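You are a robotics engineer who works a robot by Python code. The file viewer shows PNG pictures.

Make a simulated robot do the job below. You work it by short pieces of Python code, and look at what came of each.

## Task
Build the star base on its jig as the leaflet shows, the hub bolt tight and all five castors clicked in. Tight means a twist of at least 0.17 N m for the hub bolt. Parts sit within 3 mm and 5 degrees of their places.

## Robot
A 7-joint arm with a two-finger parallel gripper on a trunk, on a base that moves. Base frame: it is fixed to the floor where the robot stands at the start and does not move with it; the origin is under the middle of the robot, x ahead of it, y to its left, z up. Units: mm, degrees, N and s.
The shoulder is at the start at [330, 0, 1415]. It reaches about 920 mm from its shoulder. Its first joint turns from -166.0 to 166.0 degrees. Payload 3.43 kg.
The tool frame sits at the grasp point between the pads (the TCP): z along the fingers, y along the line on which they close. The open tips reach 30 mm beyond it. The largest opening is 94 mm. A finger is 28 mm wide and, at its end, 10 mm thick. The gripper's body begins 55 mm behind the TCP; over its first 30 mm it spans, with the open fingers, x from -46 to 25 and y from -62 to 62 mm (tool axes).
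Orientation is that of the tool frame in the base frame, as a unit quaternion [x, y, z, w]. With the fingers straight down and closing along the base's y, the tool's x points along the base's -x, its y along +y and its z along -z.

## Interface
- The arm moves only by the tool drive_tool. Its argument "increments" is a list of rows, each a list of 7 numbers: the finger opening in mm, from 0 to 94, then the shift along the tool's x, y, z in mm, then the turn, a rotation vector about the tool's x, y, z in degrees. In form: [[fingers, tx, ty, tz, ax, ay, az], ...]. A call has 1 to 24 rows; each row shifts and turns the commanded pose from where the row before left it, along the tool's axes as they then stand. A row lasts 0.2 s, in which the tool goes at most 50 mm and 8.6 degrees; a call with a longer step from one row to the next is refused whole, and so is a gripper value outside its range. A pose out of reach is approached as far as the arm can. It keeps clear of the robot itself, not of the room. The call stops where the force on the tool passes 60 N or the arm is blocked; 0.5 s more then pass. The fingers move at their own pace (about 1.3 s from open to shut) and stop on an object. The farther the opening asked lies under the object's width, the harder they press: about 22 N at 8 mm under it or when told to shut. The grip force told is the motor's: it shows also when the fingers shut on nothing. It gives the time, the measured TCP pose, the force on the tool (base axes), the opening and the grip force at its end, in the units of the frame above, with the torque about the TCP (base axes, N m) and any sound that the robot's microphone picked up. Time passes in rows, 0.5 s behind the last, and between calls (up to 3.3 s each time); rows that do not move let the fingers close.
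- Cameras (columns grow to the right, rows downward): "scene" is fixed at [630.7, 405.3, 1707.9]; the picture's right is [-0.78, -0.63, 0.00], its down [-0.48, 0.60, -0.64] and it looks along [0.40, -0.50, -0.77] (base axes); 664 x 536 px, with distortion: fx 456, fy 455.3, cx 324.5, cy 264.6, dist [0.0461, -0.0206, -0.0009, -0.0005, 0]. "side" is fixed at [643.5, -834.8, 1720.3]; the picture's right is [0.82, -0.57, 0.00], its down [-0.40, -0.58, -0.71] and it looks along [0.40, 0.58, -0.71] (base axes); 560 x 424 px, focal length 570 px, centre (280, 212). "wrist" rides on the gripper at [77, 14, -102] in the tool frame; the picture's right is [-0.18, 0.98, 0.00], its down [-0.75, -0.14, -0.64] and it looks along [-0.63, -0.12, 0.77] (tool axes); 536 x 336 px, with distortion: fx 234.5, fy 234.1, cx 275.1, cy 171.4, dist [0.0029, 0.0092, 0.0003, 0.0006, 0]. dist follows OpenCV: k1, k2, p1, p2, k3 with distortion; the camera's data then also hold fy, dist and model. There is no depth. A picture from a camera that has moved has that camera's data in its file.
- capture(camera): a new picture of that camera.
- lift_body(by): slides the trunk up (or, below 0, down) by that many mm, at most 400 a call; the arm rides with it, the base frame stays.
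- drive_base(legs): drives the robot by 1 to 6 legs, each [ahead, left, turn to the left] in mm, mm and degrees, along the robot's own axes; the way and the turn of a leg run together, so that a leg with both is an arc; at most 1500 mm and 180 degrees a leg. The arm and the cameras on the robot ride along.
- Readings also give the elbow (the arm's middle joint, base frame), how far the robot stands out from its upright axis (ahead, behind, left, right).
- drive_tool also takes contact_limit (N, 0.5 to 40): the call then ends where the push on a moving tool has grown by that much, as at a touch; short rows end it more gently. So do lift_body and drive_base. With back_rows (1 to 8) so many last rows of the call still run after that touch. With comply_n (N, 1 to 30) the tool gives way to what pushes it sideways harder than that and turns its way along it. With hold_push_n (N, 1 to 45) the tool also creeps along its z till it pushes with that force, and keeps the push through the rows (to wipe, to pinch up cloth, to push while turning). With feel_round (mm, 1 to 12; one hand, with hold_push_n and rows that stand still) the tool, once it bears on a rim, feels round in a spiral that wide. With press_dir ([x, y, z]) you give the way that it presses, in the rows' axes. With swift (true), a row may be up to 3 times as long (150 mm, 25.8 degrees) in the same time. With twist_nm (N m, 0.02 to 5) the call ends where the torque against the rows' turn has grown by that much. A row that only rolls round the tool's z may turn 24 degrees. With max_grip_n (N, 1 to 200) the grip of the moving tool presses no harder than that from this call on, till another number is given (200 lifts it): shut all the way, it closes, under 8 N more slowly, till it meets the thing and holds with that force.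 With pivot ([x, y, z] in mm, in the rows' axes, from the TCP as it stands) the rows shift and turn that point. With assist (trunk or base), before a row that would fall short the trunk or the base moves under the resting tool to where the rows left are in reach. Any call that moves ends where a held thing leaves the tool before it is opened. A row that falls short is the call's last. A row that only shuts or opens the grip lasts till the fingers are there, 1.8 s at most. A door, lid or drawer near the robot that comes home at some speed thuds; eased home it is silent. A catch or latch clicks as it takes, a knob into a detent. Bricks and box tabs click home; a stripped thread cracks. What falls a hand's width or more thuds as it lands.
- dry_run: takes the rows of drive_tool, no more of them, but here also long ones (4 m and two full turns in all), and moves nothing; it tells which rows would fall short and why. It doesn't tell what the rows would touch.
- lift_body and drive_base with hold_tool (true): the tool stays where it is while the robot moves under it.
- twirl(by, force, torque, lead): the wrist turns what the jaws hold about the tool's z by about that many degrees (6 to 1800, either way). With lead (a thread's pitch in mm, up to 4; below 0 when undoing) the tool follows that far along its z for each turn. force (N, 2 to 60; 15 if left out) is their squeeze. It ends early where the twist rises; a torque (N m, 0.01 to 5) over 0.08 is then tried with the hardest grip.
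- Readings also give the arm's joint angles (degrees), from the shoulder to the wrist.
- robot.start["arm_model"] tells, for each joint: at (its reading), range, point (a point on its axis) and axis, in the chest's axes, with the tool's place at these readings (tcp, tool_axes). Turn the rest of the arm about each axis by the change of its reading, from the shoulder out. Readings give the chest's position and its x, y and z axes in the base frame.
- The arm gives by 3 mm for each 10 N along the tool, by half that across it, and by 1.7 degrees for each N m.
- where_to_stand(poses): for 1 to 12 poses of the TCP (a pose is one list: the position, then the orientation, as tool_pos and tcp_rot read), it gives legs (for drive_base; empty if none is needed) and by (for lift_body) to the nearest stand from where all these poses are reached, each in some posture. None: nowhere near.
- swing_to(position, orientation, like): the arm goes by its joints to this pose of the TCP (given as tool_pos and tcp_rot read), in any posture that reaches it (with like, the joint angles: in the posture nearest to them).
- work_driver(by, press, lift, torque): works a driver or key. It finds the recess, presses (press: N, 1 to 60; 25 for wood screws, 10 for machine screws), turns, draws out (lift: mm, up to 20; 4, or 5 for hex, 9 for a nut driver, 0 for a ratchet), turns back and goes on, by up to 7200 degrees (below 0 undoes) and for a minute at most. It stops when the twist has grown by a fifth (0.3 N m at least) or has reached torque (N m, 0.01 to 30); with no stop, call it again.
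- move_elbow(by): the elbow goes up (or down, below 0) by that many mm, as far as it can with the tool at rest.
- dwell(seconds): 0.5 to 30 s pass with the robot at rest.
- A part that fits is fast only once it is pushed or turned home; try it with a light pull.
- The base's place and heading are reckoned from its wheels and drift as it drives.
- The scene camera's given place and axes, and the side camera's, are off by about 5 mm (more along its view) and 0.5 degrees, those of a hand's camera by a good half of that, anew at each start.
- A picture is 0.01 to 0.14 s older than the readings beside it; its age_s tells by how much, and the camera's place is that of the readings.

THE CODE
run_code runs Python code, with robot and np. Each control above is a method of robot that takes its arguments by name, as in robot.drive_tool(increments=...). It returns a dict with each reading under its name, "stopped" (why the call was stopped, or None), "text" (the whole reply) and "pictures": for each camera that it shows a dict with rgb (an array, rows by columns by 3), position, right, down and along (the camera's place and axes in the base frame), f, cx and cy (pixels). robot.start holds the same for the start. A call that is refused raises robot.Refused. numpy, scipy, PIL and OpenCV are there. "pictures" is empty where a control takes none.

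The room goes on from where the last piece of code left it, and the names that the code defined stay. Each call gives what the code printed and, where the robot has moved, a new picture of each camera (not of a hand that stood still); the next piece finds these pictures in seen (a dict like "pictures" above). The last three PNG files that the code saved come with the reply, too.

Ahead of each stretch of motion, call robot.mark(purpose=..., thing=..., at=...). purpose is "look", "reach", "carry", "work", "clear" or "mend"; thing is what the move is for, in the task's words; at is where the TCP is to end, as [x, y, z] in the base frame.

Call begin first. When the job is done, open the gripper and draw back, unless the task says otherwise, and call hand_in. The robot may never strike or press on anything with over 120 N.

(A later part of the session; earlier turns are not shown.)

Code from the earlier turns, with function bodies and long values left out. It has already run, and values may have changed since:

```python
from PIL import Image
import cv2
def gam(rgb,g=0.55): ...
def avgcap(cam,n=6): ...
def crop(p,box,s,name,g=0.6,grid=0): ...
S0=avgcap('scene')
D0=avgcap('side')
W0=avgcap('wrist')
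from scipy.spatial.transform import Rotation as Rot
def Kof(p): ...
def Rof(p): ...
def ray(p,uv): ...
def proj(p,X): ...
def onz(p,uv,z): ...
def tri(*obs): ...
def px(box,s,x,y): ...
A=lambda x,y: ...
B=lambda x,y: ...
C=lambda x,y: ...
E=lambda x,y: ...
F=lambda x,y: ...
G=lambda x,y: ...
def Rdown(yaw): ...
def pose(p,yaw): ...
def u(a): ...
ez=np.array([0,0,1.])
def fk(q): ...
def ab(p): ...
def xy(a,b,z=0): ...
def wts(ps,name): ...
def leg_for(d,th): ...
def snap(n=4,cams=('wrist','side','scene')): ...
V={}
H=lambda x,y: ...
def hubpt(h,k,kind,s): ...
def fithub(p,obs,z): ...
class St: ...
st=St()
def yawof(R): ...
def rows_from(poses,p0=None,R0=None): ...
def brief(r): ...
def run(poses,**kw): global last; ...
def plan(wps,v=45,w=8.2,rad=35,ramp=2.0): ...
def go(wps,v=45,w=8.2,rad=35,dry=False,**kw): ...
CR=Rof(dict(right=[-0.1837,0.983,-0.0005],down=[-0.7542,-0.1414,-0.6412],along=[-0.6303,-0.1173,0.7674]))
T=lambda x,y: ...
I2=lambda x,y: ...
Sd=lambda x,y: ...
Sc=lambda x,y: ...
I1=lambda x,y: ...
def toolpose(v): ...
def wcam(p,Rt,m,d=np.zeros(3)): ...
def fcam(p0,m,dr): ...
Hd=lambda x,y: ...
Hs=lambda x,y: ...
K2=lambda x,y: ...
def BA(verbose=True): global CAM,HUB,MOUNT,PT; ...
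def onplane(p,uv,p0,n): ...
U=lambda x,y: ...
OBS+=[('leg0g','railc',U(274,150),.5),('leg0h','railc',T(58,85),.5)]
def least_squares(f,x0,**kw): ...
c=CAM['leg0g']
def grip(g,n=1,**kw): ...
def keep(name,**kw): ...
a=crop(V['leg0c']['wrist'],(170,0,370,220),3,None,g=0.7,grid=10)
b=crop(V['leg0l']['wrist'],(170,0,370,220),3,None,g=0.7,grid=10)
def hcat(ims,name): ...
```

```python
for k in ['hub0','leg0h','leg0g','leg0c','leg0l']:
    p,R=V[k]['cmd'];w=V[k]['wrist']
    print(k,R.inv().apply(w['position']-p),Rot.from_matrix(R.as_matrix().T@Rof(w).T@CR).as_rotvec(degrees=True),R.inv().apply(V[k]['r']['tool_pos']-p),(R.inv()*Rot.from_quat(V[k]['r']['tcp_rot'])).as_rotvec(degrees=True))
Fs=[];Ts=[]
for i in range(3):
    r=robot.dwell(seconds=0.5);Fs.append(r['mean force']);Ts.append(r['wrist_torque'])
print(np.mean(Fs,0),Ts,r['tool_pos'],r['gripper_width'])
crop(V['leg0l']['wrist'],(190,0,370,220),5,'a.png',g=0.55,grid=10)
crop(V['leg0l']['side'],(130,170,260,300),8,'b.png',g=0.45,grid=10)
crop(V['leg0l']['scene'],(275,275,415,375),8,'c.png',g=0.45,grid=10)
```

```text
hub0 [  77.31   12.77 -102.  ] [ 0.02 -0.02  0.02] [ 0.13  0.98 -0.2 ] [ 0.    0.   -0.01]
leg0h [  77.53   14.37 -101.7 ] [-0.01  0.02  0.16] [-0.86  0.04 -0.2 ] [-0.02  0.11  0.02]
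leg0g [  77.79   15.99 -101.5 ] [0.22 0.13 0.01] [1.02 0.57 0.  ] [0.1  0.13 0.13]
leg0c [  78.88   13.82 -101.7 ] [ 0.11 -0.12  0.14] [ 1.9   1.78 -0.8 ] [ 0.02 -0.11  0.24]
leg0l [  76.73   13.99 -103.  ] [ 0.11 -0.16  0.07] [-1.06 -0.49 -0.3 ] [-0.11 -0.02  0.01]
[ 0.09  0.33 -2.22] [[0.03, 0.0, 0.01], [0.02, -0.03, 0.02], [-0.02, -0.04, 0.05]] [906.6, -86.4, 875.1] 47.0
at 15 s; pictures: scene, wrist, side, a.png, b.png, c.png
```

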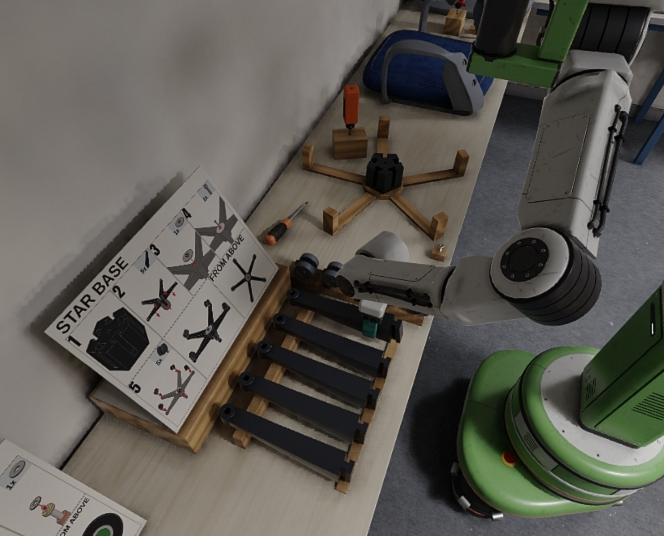

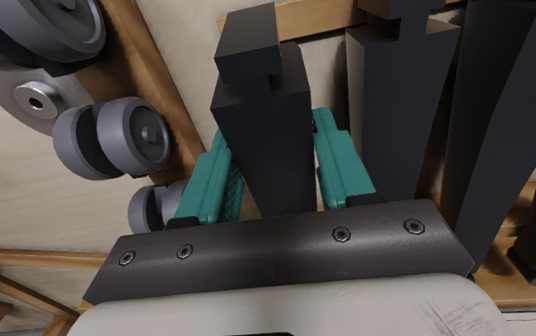

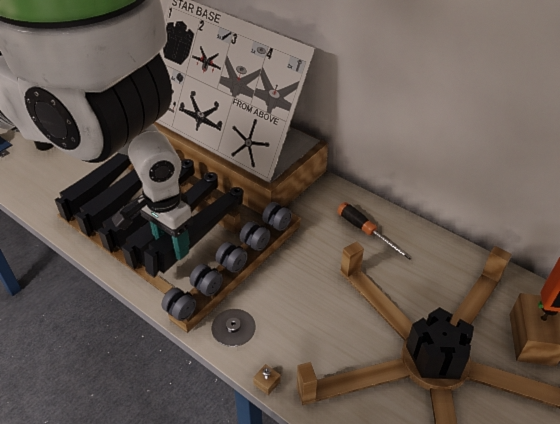

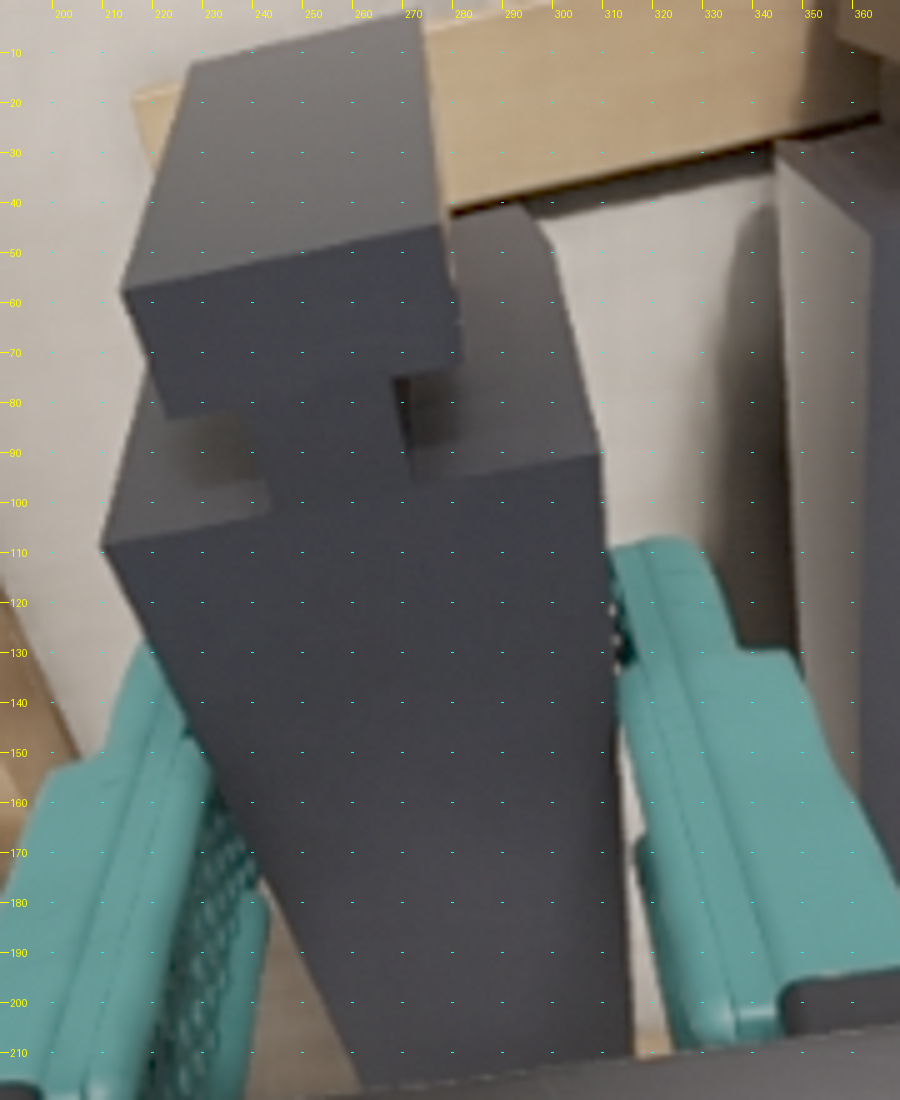

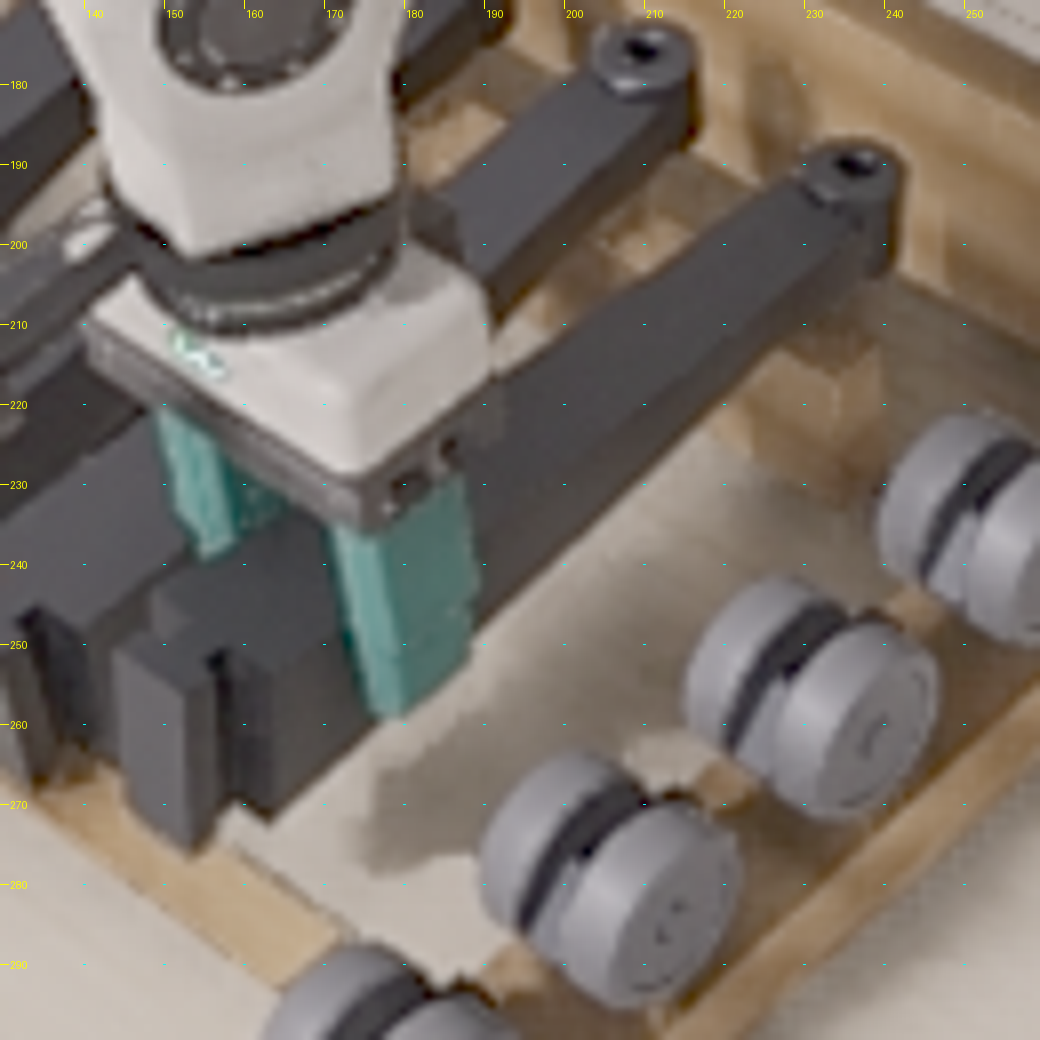

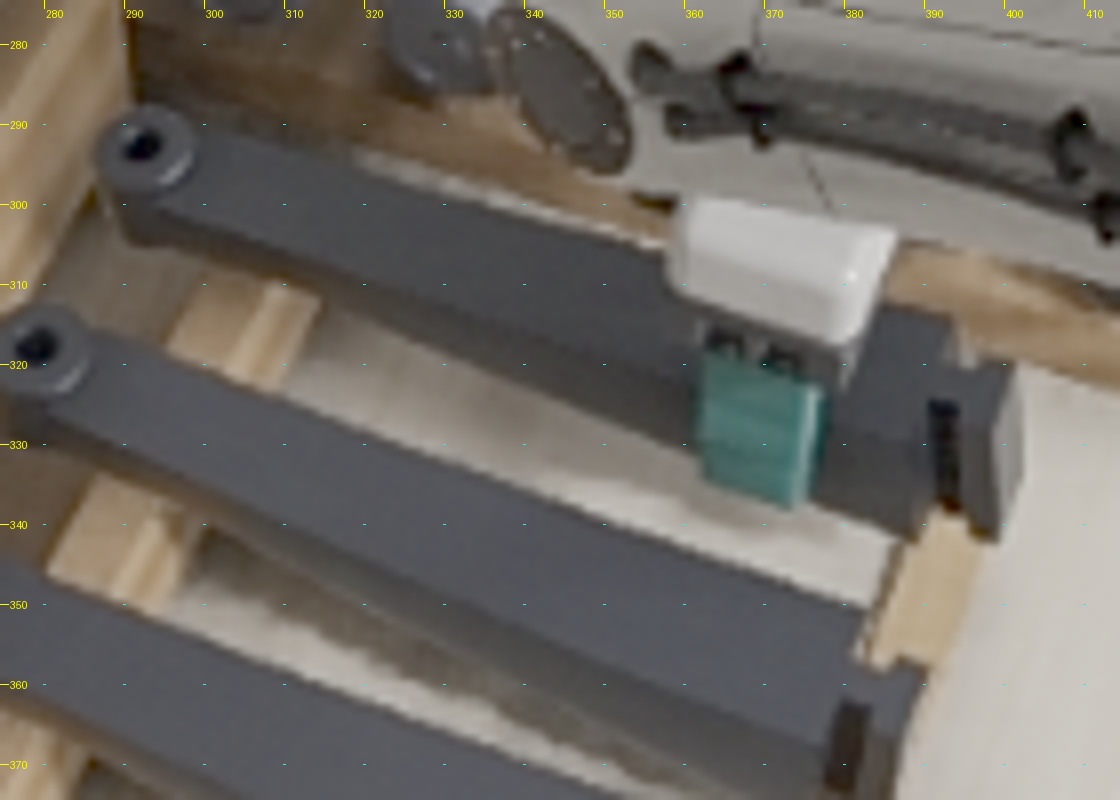

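```python
LM={'Ta':(0,-11.7,0),'Tb':(0,11.7,0),'Tc':(10,-11.7,0),'Td':(10,11.7,0),'na':(20,-5.9,0),'nb':(20,5.9,0),'sa':(20,-21.8,0),'sb':(20,21.8,0),'Ba':(0,-11.7,-54),'Bb':(0,11.7,-54)}
RLT=Rot.from_quat([0,1,0,0])
def legpose(obs):
    c=wcam(np.zeros(3),np.eye(3),MOUNT);M=np.array([LM[k] for k in obs]);uv=np.array(list(obs.values()))
    f=lambda x:(proj(c,(Rot.from_rotvec(x[3:],degrees=True)*RLT).apply(M)+x[:3])-uv).ravel()
    s=least_squares(f,[60,0,0,0,0,0]);return s.x,np.sqrt(np.mean(s.fun**2))
x1,e=legpose(dict(Ta=U(315,242),Tb=U(604,178),Tc=U(355,372),Td=U(628,317),na=U(453,467),nb=U(586,442),sa=U(288,497),sb=U(757,408),Ba=U(403,129),Bb=U(605,85)));print(x1,e)
U2=lambda x,y:px((190,0),5,x,y)
x2,e=legpose(dict(Ta=U2(119,291),Tb=U2(439,224),Tc=U2(166,421),Td=U2(462,367),na=U2(271,512),nb=U2(416,484),sa=U2(99,545),sb=U2(600,453),Ba=U2(190,62),Bb=U2(418,9)));print(x2,e)
Rr=(Rot.from_rotvec(x2[3:],degrees=True)*Rot.from_rotvec(x1[3:],degrees=True).inv()).as_matrix();tt=x2[:3]-Rr@x1[:3]
ix=[0,2];print('pivot',np.linalg.solve((np.eye(3)-Rr)[np.ix_(ix,ix)],tt[ix]))
c=wcam(np.zeros(3),np.eye(3),MOUNT);R2=Rot.from_rotvec(x2[3:],degrees=True)*RLT
for q in [(552,245),(522,200)]: print(R2.inv().apply(onplane(c,U2(*q),R2.apply([20,0,0])+x2[:3],R2.apply([1,0,0]))-x2[:3]))
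for q in [(360,1085),(636,1058),(230,800),(620,800)]: print(R2.inv().apply(onplane(c,U2(*q),x2[:3],R2.apply([0,0,1]))-x2[:3]))
# rectified side view of leg 1 from the hand camera and of leg 0 from the side camera
def rect(cam,rgb,o,e1,e2,r1,r2,s,g=0.5,grid=10):
    from PIL import ImageDraw
    a=np.arange(r1[0],r1[1],1/s);b=np.arange(r2[1],r2[0],-1/s);Aa,Bb=np.meshgrid(a,b)
    uv=proj(cam,(o+Aa[...,None]*e1+Bb[...,None]*e2).reshape(-1,3)).reshape(*Aa.shape,2).astype(np.float32)
    im=Image.fromarray(gam(np.clip(cv2.remap(rgb.astype(np.float32),uv[...,0],uv[...,1],cv2.INTER_CUBIC),0,255),g));d=ImageDraw.Draw(im)
    for x in range(int(np.ceil(r1[0]/grid))*grid,int(r1[1]),grid):
        d.text(((x-r1[0])*s+2,2),str(x),fill=(255,255,0))
        for y in range(int(np.ceil(r2[0]/grid))*grid,int(r2[1]),grid):
            X_,Y_=(x-r1[0])*s,(r2[1]-y)*s;d.line([X_-1,Y_,X_+1,Y_],fill=(0,255,255));d.line([X_,Y_-1,X_,Y_+1],fill=(0,255,255))
    for y in range(int(np.ceil(r2[0]/grid))*grid,int(r2[1]),grid): d.text((2,(r2[1]-y)*s-5),str(y),fill=(255,255,0))
    return im
def vcat(ims,name):
    im=Image.new('RGB',(max(i.width for i in ims),sum(i.height for i in ims)));y=0
    for i in ims: im.paste(i,(0,y));y+=i.height
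    im.save(name)
o=xy(782.1,-342.9,845.5)
i1=rect(CAM['side'],D0['rgb'],o-u(107.17)*22.5,u(17.17+2),ez,(-20,290),(-70,50),4)
o4=PT['sock4']-u(17.17)*254;o4[2]=845.5
i2=rect(CAM['scene'],S0['rgb'],o4+u(107.17)*22.5,u(17.17-2),ez,(-20,290),(-70,50),4)
i3=rect(CAM['scene'],S0['rgb'],o4-ez*3,u(17.17)+ez*.08,u(107.17),(-20,290),(-40,40),4)
vcat([i1,i2,i3],'a.png')
```

```text
[59.48 -0.39 -0.75 -0.01 -0.09  0.01] 0.41393583233381903
[58.32 -0.   -7.76  0.16  9.25  0.27] 0.5323239433439939
pivot [16.07  2.82]
[ 20.    22.1  -41.62]
[ 20.    20.1  -54.97]
[114.25 -20.07  -0.  ]
[116.34  20.06  -0.  ]
[ 52.67 -20.23   0.  ]
[61.8  20.93 -0.  ]
at 15 s; pictures: a.png
```

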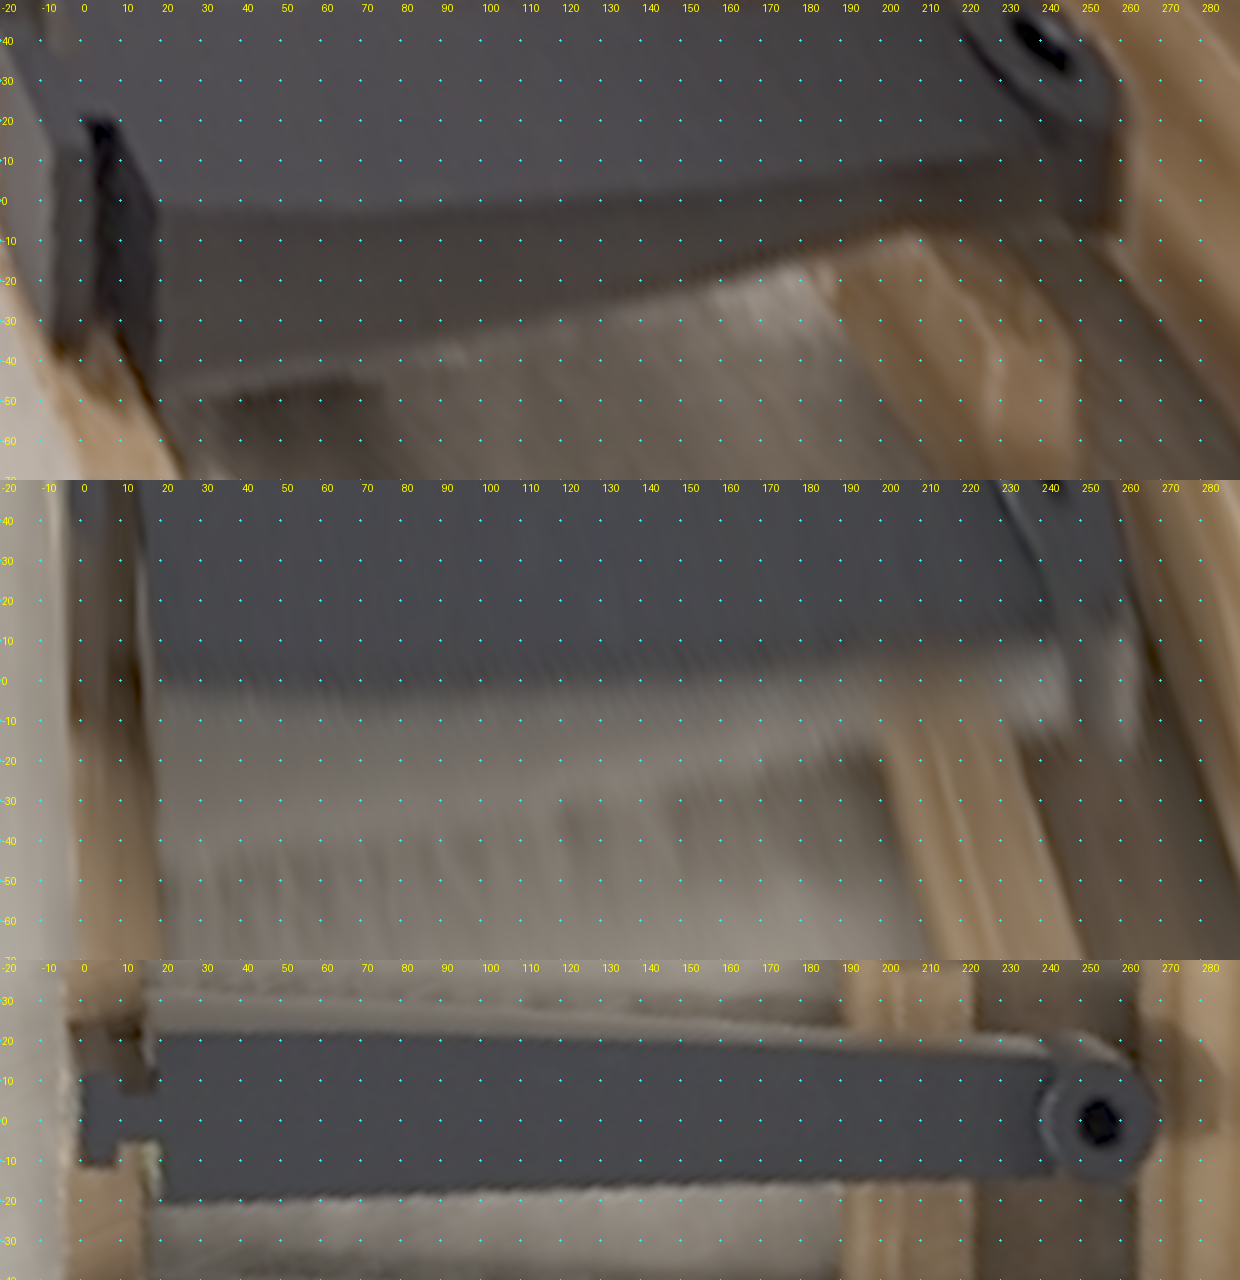

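```python
c=wcam(np.zeros(3),np.eye(3),MOUNT);ex,ey=np.eye(3)[0],np.eye(3)[1]
i1=rect(c,W0['rgb'],ex*14,ey,-ez,(30,75),(-40,50),9,g=0.8,grid=5)
i2=rect(c,V['leg0l']['wrist']['rgb'],ex*14,ey,-ez,(10,50),(-40,50),9,g=0.7,grid=5)
i3=rect(c,V['leg0l']['wrist']['rgb'],-ex*14,ey,-ez,(10,50),(-40,50),9,g=0.7,grid=5)
hcat([i1,i2,i3],'a.png')
i1=rect(c,W0['rgb'],-ey*47,ex,-ez,(-25,25),(-40,50),9,g=0.6,grid=5)
i2=rect(c,W0['rgb'],ey*47,ex,-ez,(-25,25),(-40,50),9,g=0.7,grid=5)
hcat([i1,i2],'b.png')
```

```text
at 15 s; pictures: a.png, b.png
```

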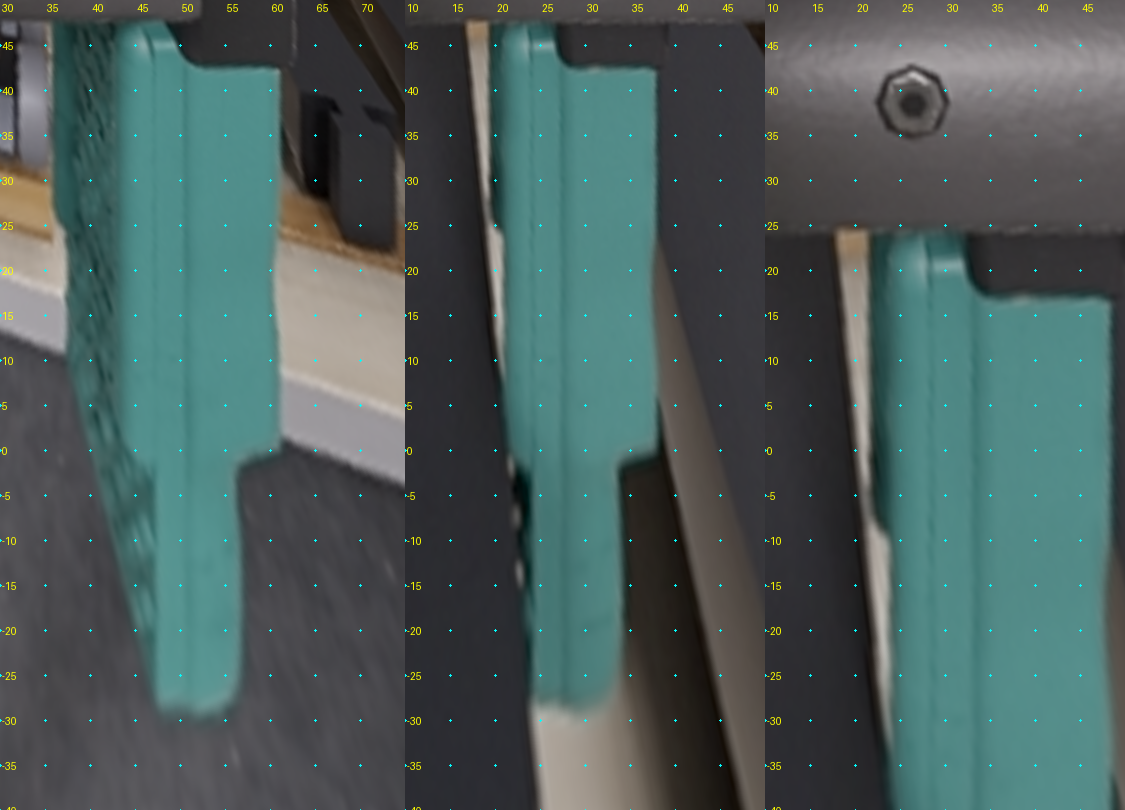

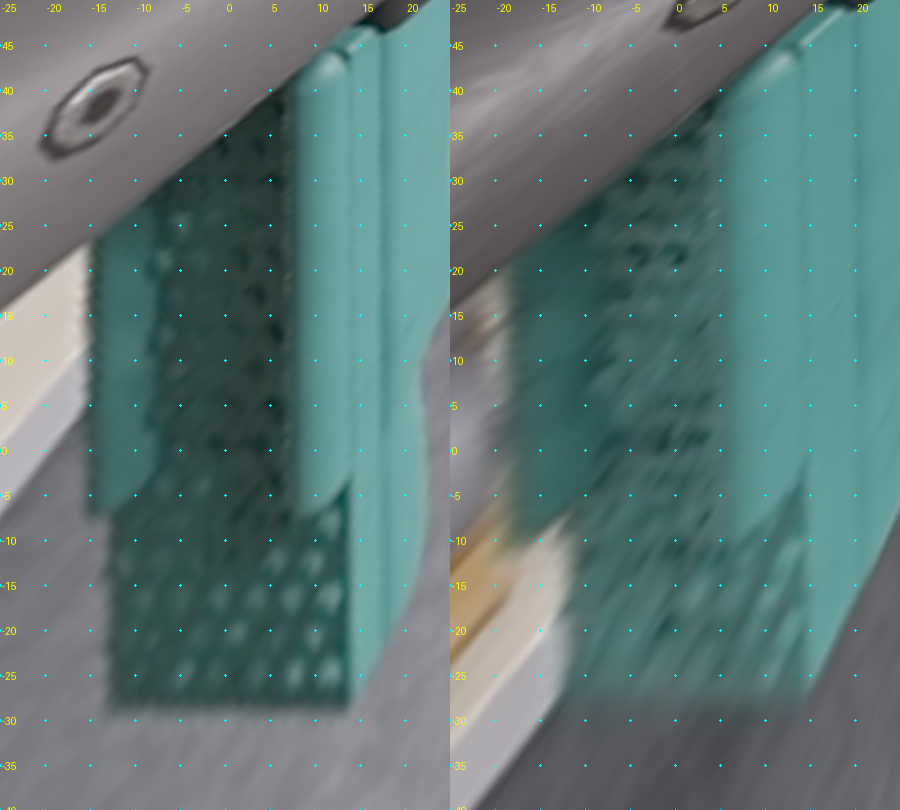

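```python
robot.mark(purpose='mend',thing='first leg',at=xy(845.5,-342.7,815).tolist())
r=go([(xy(842.5,-342.7,845),st.yaw,0)],v=12)
r=grip(57,1)
r=go([(xy(845.5,-342.7,815),st.yaw,57)],v=14,contact_limit=6)
keep('leg0d')
crop(V['leg0d']['wrist'],(130,0,390,220),4.5,'a.png',g=0.6,grid=10)
```

```text
t 16.0 stop None | pos [904.9, -85.7, 846.2] cmd [905.44 -86.14 845.  ] yaw 17.02 zax [0.11 0.02] | F [-1.4, -0.9, 1.4] T [0.01, 0.01, 0.0] | w 47.0 21.8 | q [-97.7, 70.6, 135.1, 99.6, -56.6, -52.7, -22.3] elb [660.6, -29.6, 1265.3] ch [773.9, -350.8, 1414.2]
   >> joints allow a turn about the tool's z of: [210.0, -200.0]
t 16.8 stop None | pos [905.0, -85.4, 845.8] cmd [905.44 -86.14 845.  ] yaw 17.02 zax [0.11 0.02] | F [-0.35, -0.31, 0.45] T [0.01, -0.01, 0.05] | w 57.2 0.1 | q [-97.7, 70.6, 135.1, 99.5, -56.6, -52.7, -22.2] elb [660.6, -29.6, 1265.3] ch [774.0, -350.8, 1414.1]
   >> joints allow a turn about the tool's z of: [210.0, -200.0]
t 18.5 stop None | pos [908.3, -85.5, 815.1] cmd [908.32 -85.28 815.  ] yaw 17.02 zax [0.11 0.02] | F [0.4, 0.0, 0.6] T [-0.01, 0.01, 0.02] | w 57.2 0.1 | q [-99.0, 65.3, 134.3, 94.3, -54.5, -53.0, -18.5] elb [660.5, -44.3, 1238.3] ch [774.0, -350.8, 1414.4]
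   >> joints allow a turn about the tool's z of: [200.0, -210.0]
at 19 s; pictures: scene, wrist, side, a.png
```

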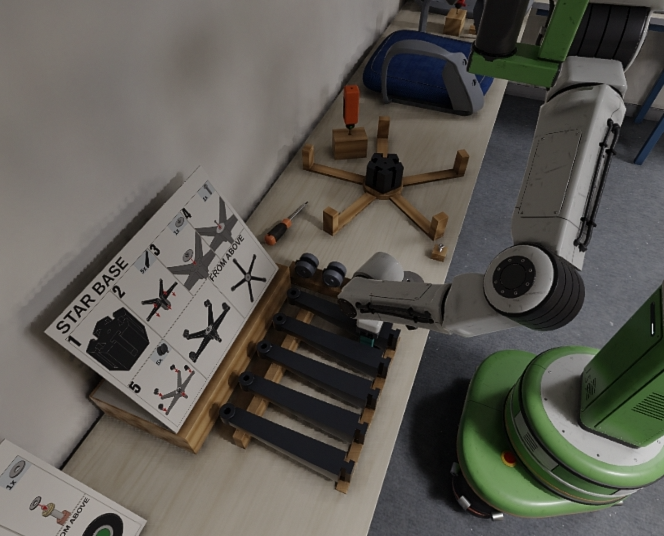

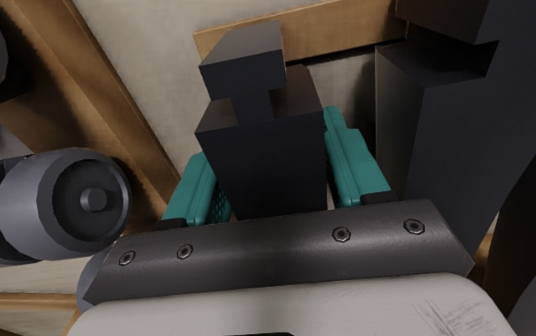

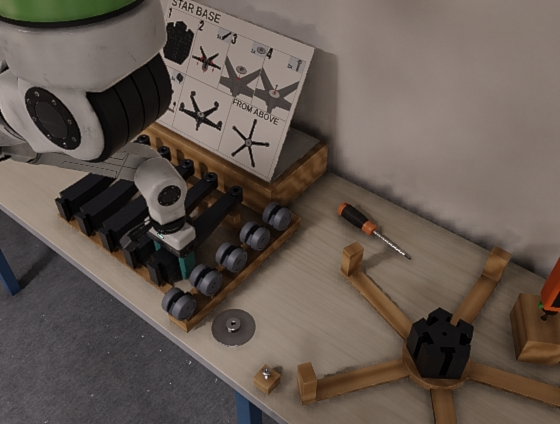

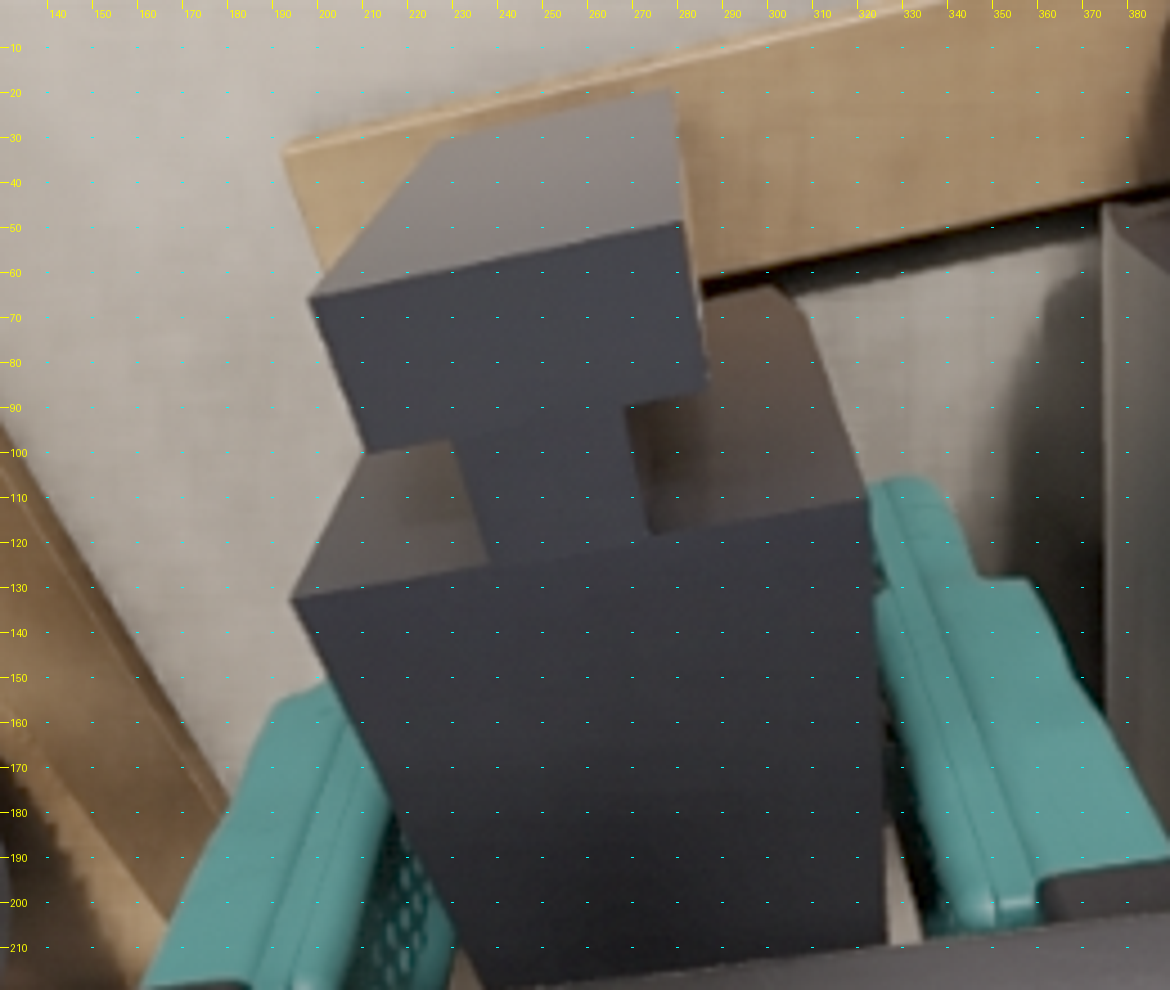

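```python
from scipy.ndimage import map_coordinates, gaussian_filter1d
from PIL import ImageDraw
def measure_edges(cam,rgb,segs,k=4,step=6,trim=2.0,minc=1.2):
    out=[];Hh,Ww=rgb.shape[:2];d=np.arange(-k-1,k+1.01,.1)
    for si,(P0,P1) in enumerate(segs):
        a,b=proj(cam,[P0,P1]);L=np.linalg.norm(b-a)
        if L<2*trim+1: continue
        n=max(1,int((L-2*trim)/step));t0=trim/L
        for j in range(n):
            ts=t0+(1-2*t0)*(j+np.linspace(0.05,.95,7))/n
            uv=proj(cam,P0+ts[:,None]*(P1-P0));tg=uv[-1]-uv[0];tg/=np.linalg.norm(tg);nn=np.array([-tg[1],tg[0]])
            S_=uv[:,None]+d[None,:,None]*nn
            if uv.min()<1 or uv[:,0].max()>Ww-2 or uv[:,1].max()>Hh-2: continue
            pr=np.array([map_coordinates(rgb[...,ch].astype(float),[S_[...,1],S_[...,0]],order=1,mode='nearest').mean(0) for ch in range(3)])
            gr=np.linalg.norm(gaussian_filter1d(pr,5,axis=1,order=1,mode='nearest'),axis=0)*10
            sc=gr*np.exp(-.5*(d/k)**2);ok=np.r_[False,(gr[1:-1]>=gr[:-2])&(gr[1:-1]>=gr[2:]),False]&(np.abs(d)<=k)
            if not ok.any(): continue
            i=np.argmax(sc*ok)
            if gr[i]<minc: continue
            out.append((si,ts[3],uv[3]+d[i]*nn,nn,min(1,gr[i]/8)))
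    return out
def edgefit(views,x0,prior=None,ks=(5,2.5,1.5),**kw):
    """views: list of (cam,rgb,segfun)"""
    x=np.array(x0,float);x00=x.copy()
    for k in ks:
        Ms=[measure_edges(c,rgb,sf(x),k,**kw) for c,rgb,sf in views]
        def f(x):
            res=[]
            for (c,rgb,sf),M in zip(views,Ms):
                if not M: continue
                sg=sf(x);Pp=np.array([sg[m[0]][0]+m[1]*(sg[m[0]][1]-sg[m[0]][0]) for m in M])
                res.append(((proj(c,Pp)-[m[2] for m in M])*[m[3] for m in M]).sum(1)*[m[4] for m in M]/.25)
            if prior is not None: res.append((x-x00)/prior)
            return np.concatenate(res)
        s=least_squares(f,x,loss=1,f_scale=1);x=s.x
    return x,np.median(np.abs(s.fun))*.25,np.sqrt(np.diag(np.linalg.inv(s.jac.T@s.jac))),Ms
def overlay(cam,rgb,segs,box,s,name=None,g=0.6,M=None,col=(255,0,0),im=None):
    if im is None: im=crop(rgb,box,s,None,g=g,grid=10)
    d=ImageDraw.Draw(im);o=np.array(box[:2])
    for P0,P1 in segs:
        a,b=(proj(cam,[P0,P1])+.5-o)*s;d.line([*a,*b],fill=col)
    for m in M or []:
        q=(m[2]+.5-o)*s;d.ellipse([q[0]-1.5,q[1]-1.5,q[0]+1.5,q[1]+1.5],fill=(0,255,0))
    if name: im.save(name)
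    return im
LG=np.array([11.7,10,5.9,20,21.9,54,20.3])
def legsegs(G_=None):
    wh,dh,wn,dn,ws,hh,w70=LG if G_ is None else G_
    S_=[((0,-wh,0),(0,wh,0)),((0,-wh,-hh),(0,wh,-hh)),((0,-wh,0),(0,-wh,-hh))]
    for s in(-1,1): S_+=[((0,s*wh,0),(dh,s*wh,0)),((dh,s*wh,0),(dh,s*wn,0)),((dh,s*wn,0),(dn,s*wn,0)),((dn,s*wn,0),(dn,s*ws,0)),((dn,s*ws,0),(65,s*w70,0))]
    return np.array(S_,float)
def xf(x,S_): return (Rot.from_rotvec(x[3:6],degrees=True)*RLT).apply(S_.reshape(-1,3)).reshape(S_.shape)+x[:3]
def TC(): return wcam(np.zeros(3),np.eye(3),MOUNT)
def fitleg(name,x0,ks=(5,2.5,1.5)):
    x,e,sd,Ms=edgefit([(TC(),V[name]['wrist']['rgb'],lambda x:xf(x,legsegs()))],x0,prior=np.array([5,5,5,.3,3,3]),ks=ks)
    print(name,'leg in tool',x,'err %.2f'%e,sd);V[name]['leg']=x
    return x,overlay(TC(),V[name]['wrist']['rgb'],xf(x,legsegs()),(170,0,350,200),3.3,M=Ms[0])
U3=lambda x,y:px((130,0),4.5,x,y)
x1,e=legpose(dict(Ta=U3(305,300),Tb=U3(682,219),Tc=U3(365,457),Td=U3(710,387),na=U3(491,563),nb=U3(650,536),sa=U3(288,600),sb=U3(869,497),Ba=U3(439,142),Bb=U3(672,88)));print(x1,e)
xd,i0=fitleg('leg0d',x1)
r=grip(0,3)
keep('leg0e',cams=('wrist',))
robot.mark(purpose='carry',thing='first leg',at=(HUB[:3]+u(17.15)*89-ez*30).tolist())
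r=go([(st.p+ez*20,st.yaw,0)],v=10)
keep('leg0f')
xe,i1=fitleg('leg0e',xd);xf_,i2=fitleg('leg0f',xe)
hcat([i1,i2],'a.png')
```

```text
[ 61.8    1.38 -30.67  -0.03  -0.04  -0.17] 0.5000317812892509
leg0d leg in tool [ 62.02   1.53 -31.62  -0.57   1.58  -0.13] err 0.18 [0.02 0.02 0.05 0.12 0.04 0.04]
t 19.9 stop None | pos [908.3, -85.3, 815.0] cmd [908.32 -85.28 815.  ] yaw 17.02 zax [0. 0.] | F [-0.18, 0.0, 0.09] T [0.0, 0.0, 0.01] | w 47.1 22.1 | q [-98.9, 65.3, 134.3, 94.2, -54.6, -53.0, -18.5] elb [661.5, -47.6, 1234.1] ch [774.0, -350.7, 1414.4]
   >> joints allow a turn about the tool's z of: [200.0, -210.0]
t 21.0 stop None | pos [908.4, -86.1, 835.1] cmd [908.32 -85.28 835.  ] yaw 17.02 zax [-0.1  -0.13] | F [-0.3, 0.3, -2.2] T [-0.01, 0.16, 0.02] | w 47.1 21.9 | q [-99.5, 67.4, 133.4, 97.7, -55.4, -54.9, -19.4] elb [653.0, -40.7, 1248.4] ch [774.0, -350.7, 1414.4]
   >> joints allow a turn about the tool's z of: [210.0, -210.0]
leg0e leg in tool [ 62.04  -0.14 -31.69  -0.06   1.67  -0.25] err 0.17 [0.02 0.02 0.05 0.12 0.04 0.04]
leg0f leg in tool [ 62.17  -0.07 -32.36   0.26   3.26  -0.19] err 0.12 [0.02 0.02 0.05 0.12 0.04 0.04]
at 21 s; pictures: scene, wrist, side, a.png
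```

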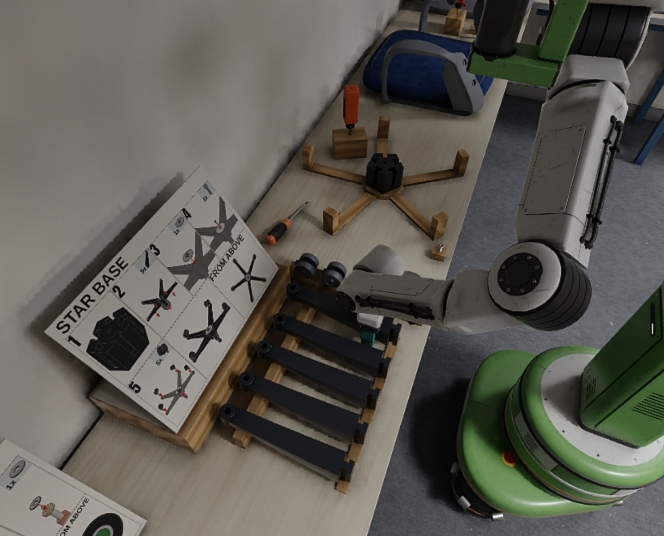

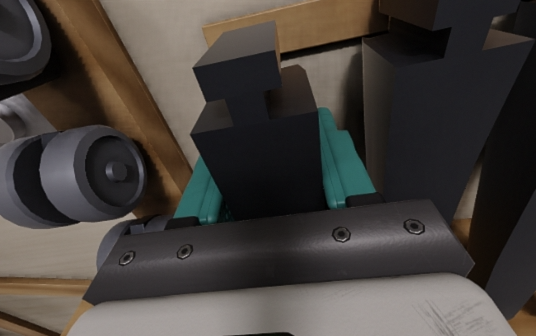

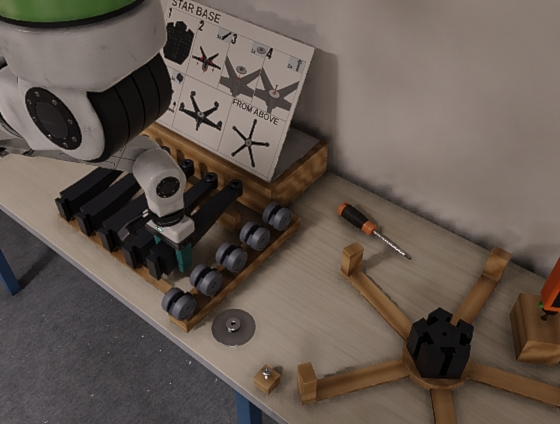

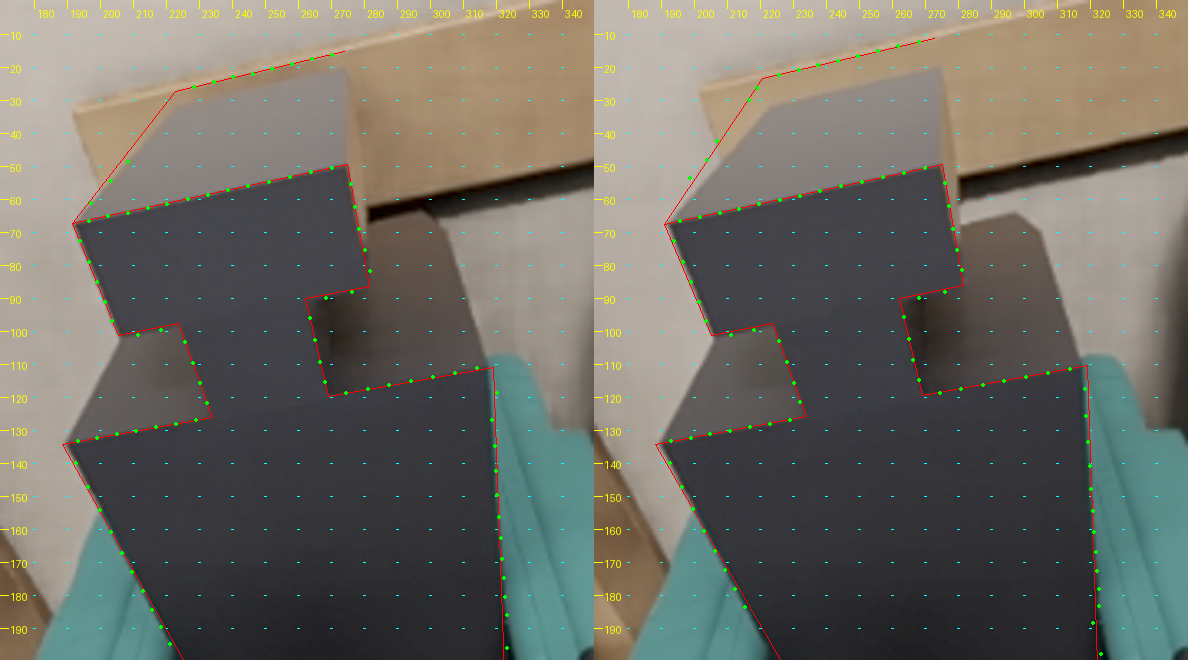

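```python
xe,i1=fitleg('leg0e',[61.9,-0.1,-31,0,0,-.2],ks=(2.5,1.5));xf_,i2=fitleg('leg0f',xe,ks=(2,1.5))
a0=HUB[3];hv=HUB[:3]+u(a0)*88.7;hv[2]=902
r=go([(xy(845,-343,948),17.15,0),(xy(852,-480,950),17.15,0),(hv+ez*35,a0,0),(hv,a0,0)],v=36,rad=35)
keep('ins0a')
x,i1=fitleg('ins0a',xf_,ks=(2,1.5))
crop(V['ins0a']['wrist'],(150,0,390,160),5,'a.png',g=0.5,grid=10)
crop(V['ins0a']['side'],(395,250,525,395),7,'b.png',g=0.45,grid=10)
```

```text
leg0e leg in tool [ 61.87  -0.27 -30.85   0.37   0.07  -0.4 ] err 0.22 [0.02 0.02 0.05 0.1  0.04 0.04]
leg0f leg in tool [ 61.86  -0.27 -30.83   0.42   0.04  -0.4 ] err 0.20 [0.02 0.02 0.05 0.1  0.04 0.04]
t 25.8 stop None | pos [1283.0, -524.7, 901.8] cmd [1283.5  -523.89  902.  ] yaw 17.02 zax [-0.23 -0.03] | F [0.6, -0.5, -2.5] T [-0.01, 0.16, 0.03] | w 47.1 21.9 | q [-2.9, 49.0, 74.5, 60.7, -47.5, -81.7, -56.0] elb [1053.5, -293.1, 1175.5] ch [774.1, -352.2, 1415.2]
   >> joints allow a turn about the tool's z of: [230.0, -130.0]
ins0a leg in tool [ 61.83  -0.18 -30.84   0.49   0.06  -0.35] err 0.18 [0.02 0.02 0.06 0.12 0.04 0.05]
at 26 s; pictures: scene, wrist, side, a.png, b.png
```

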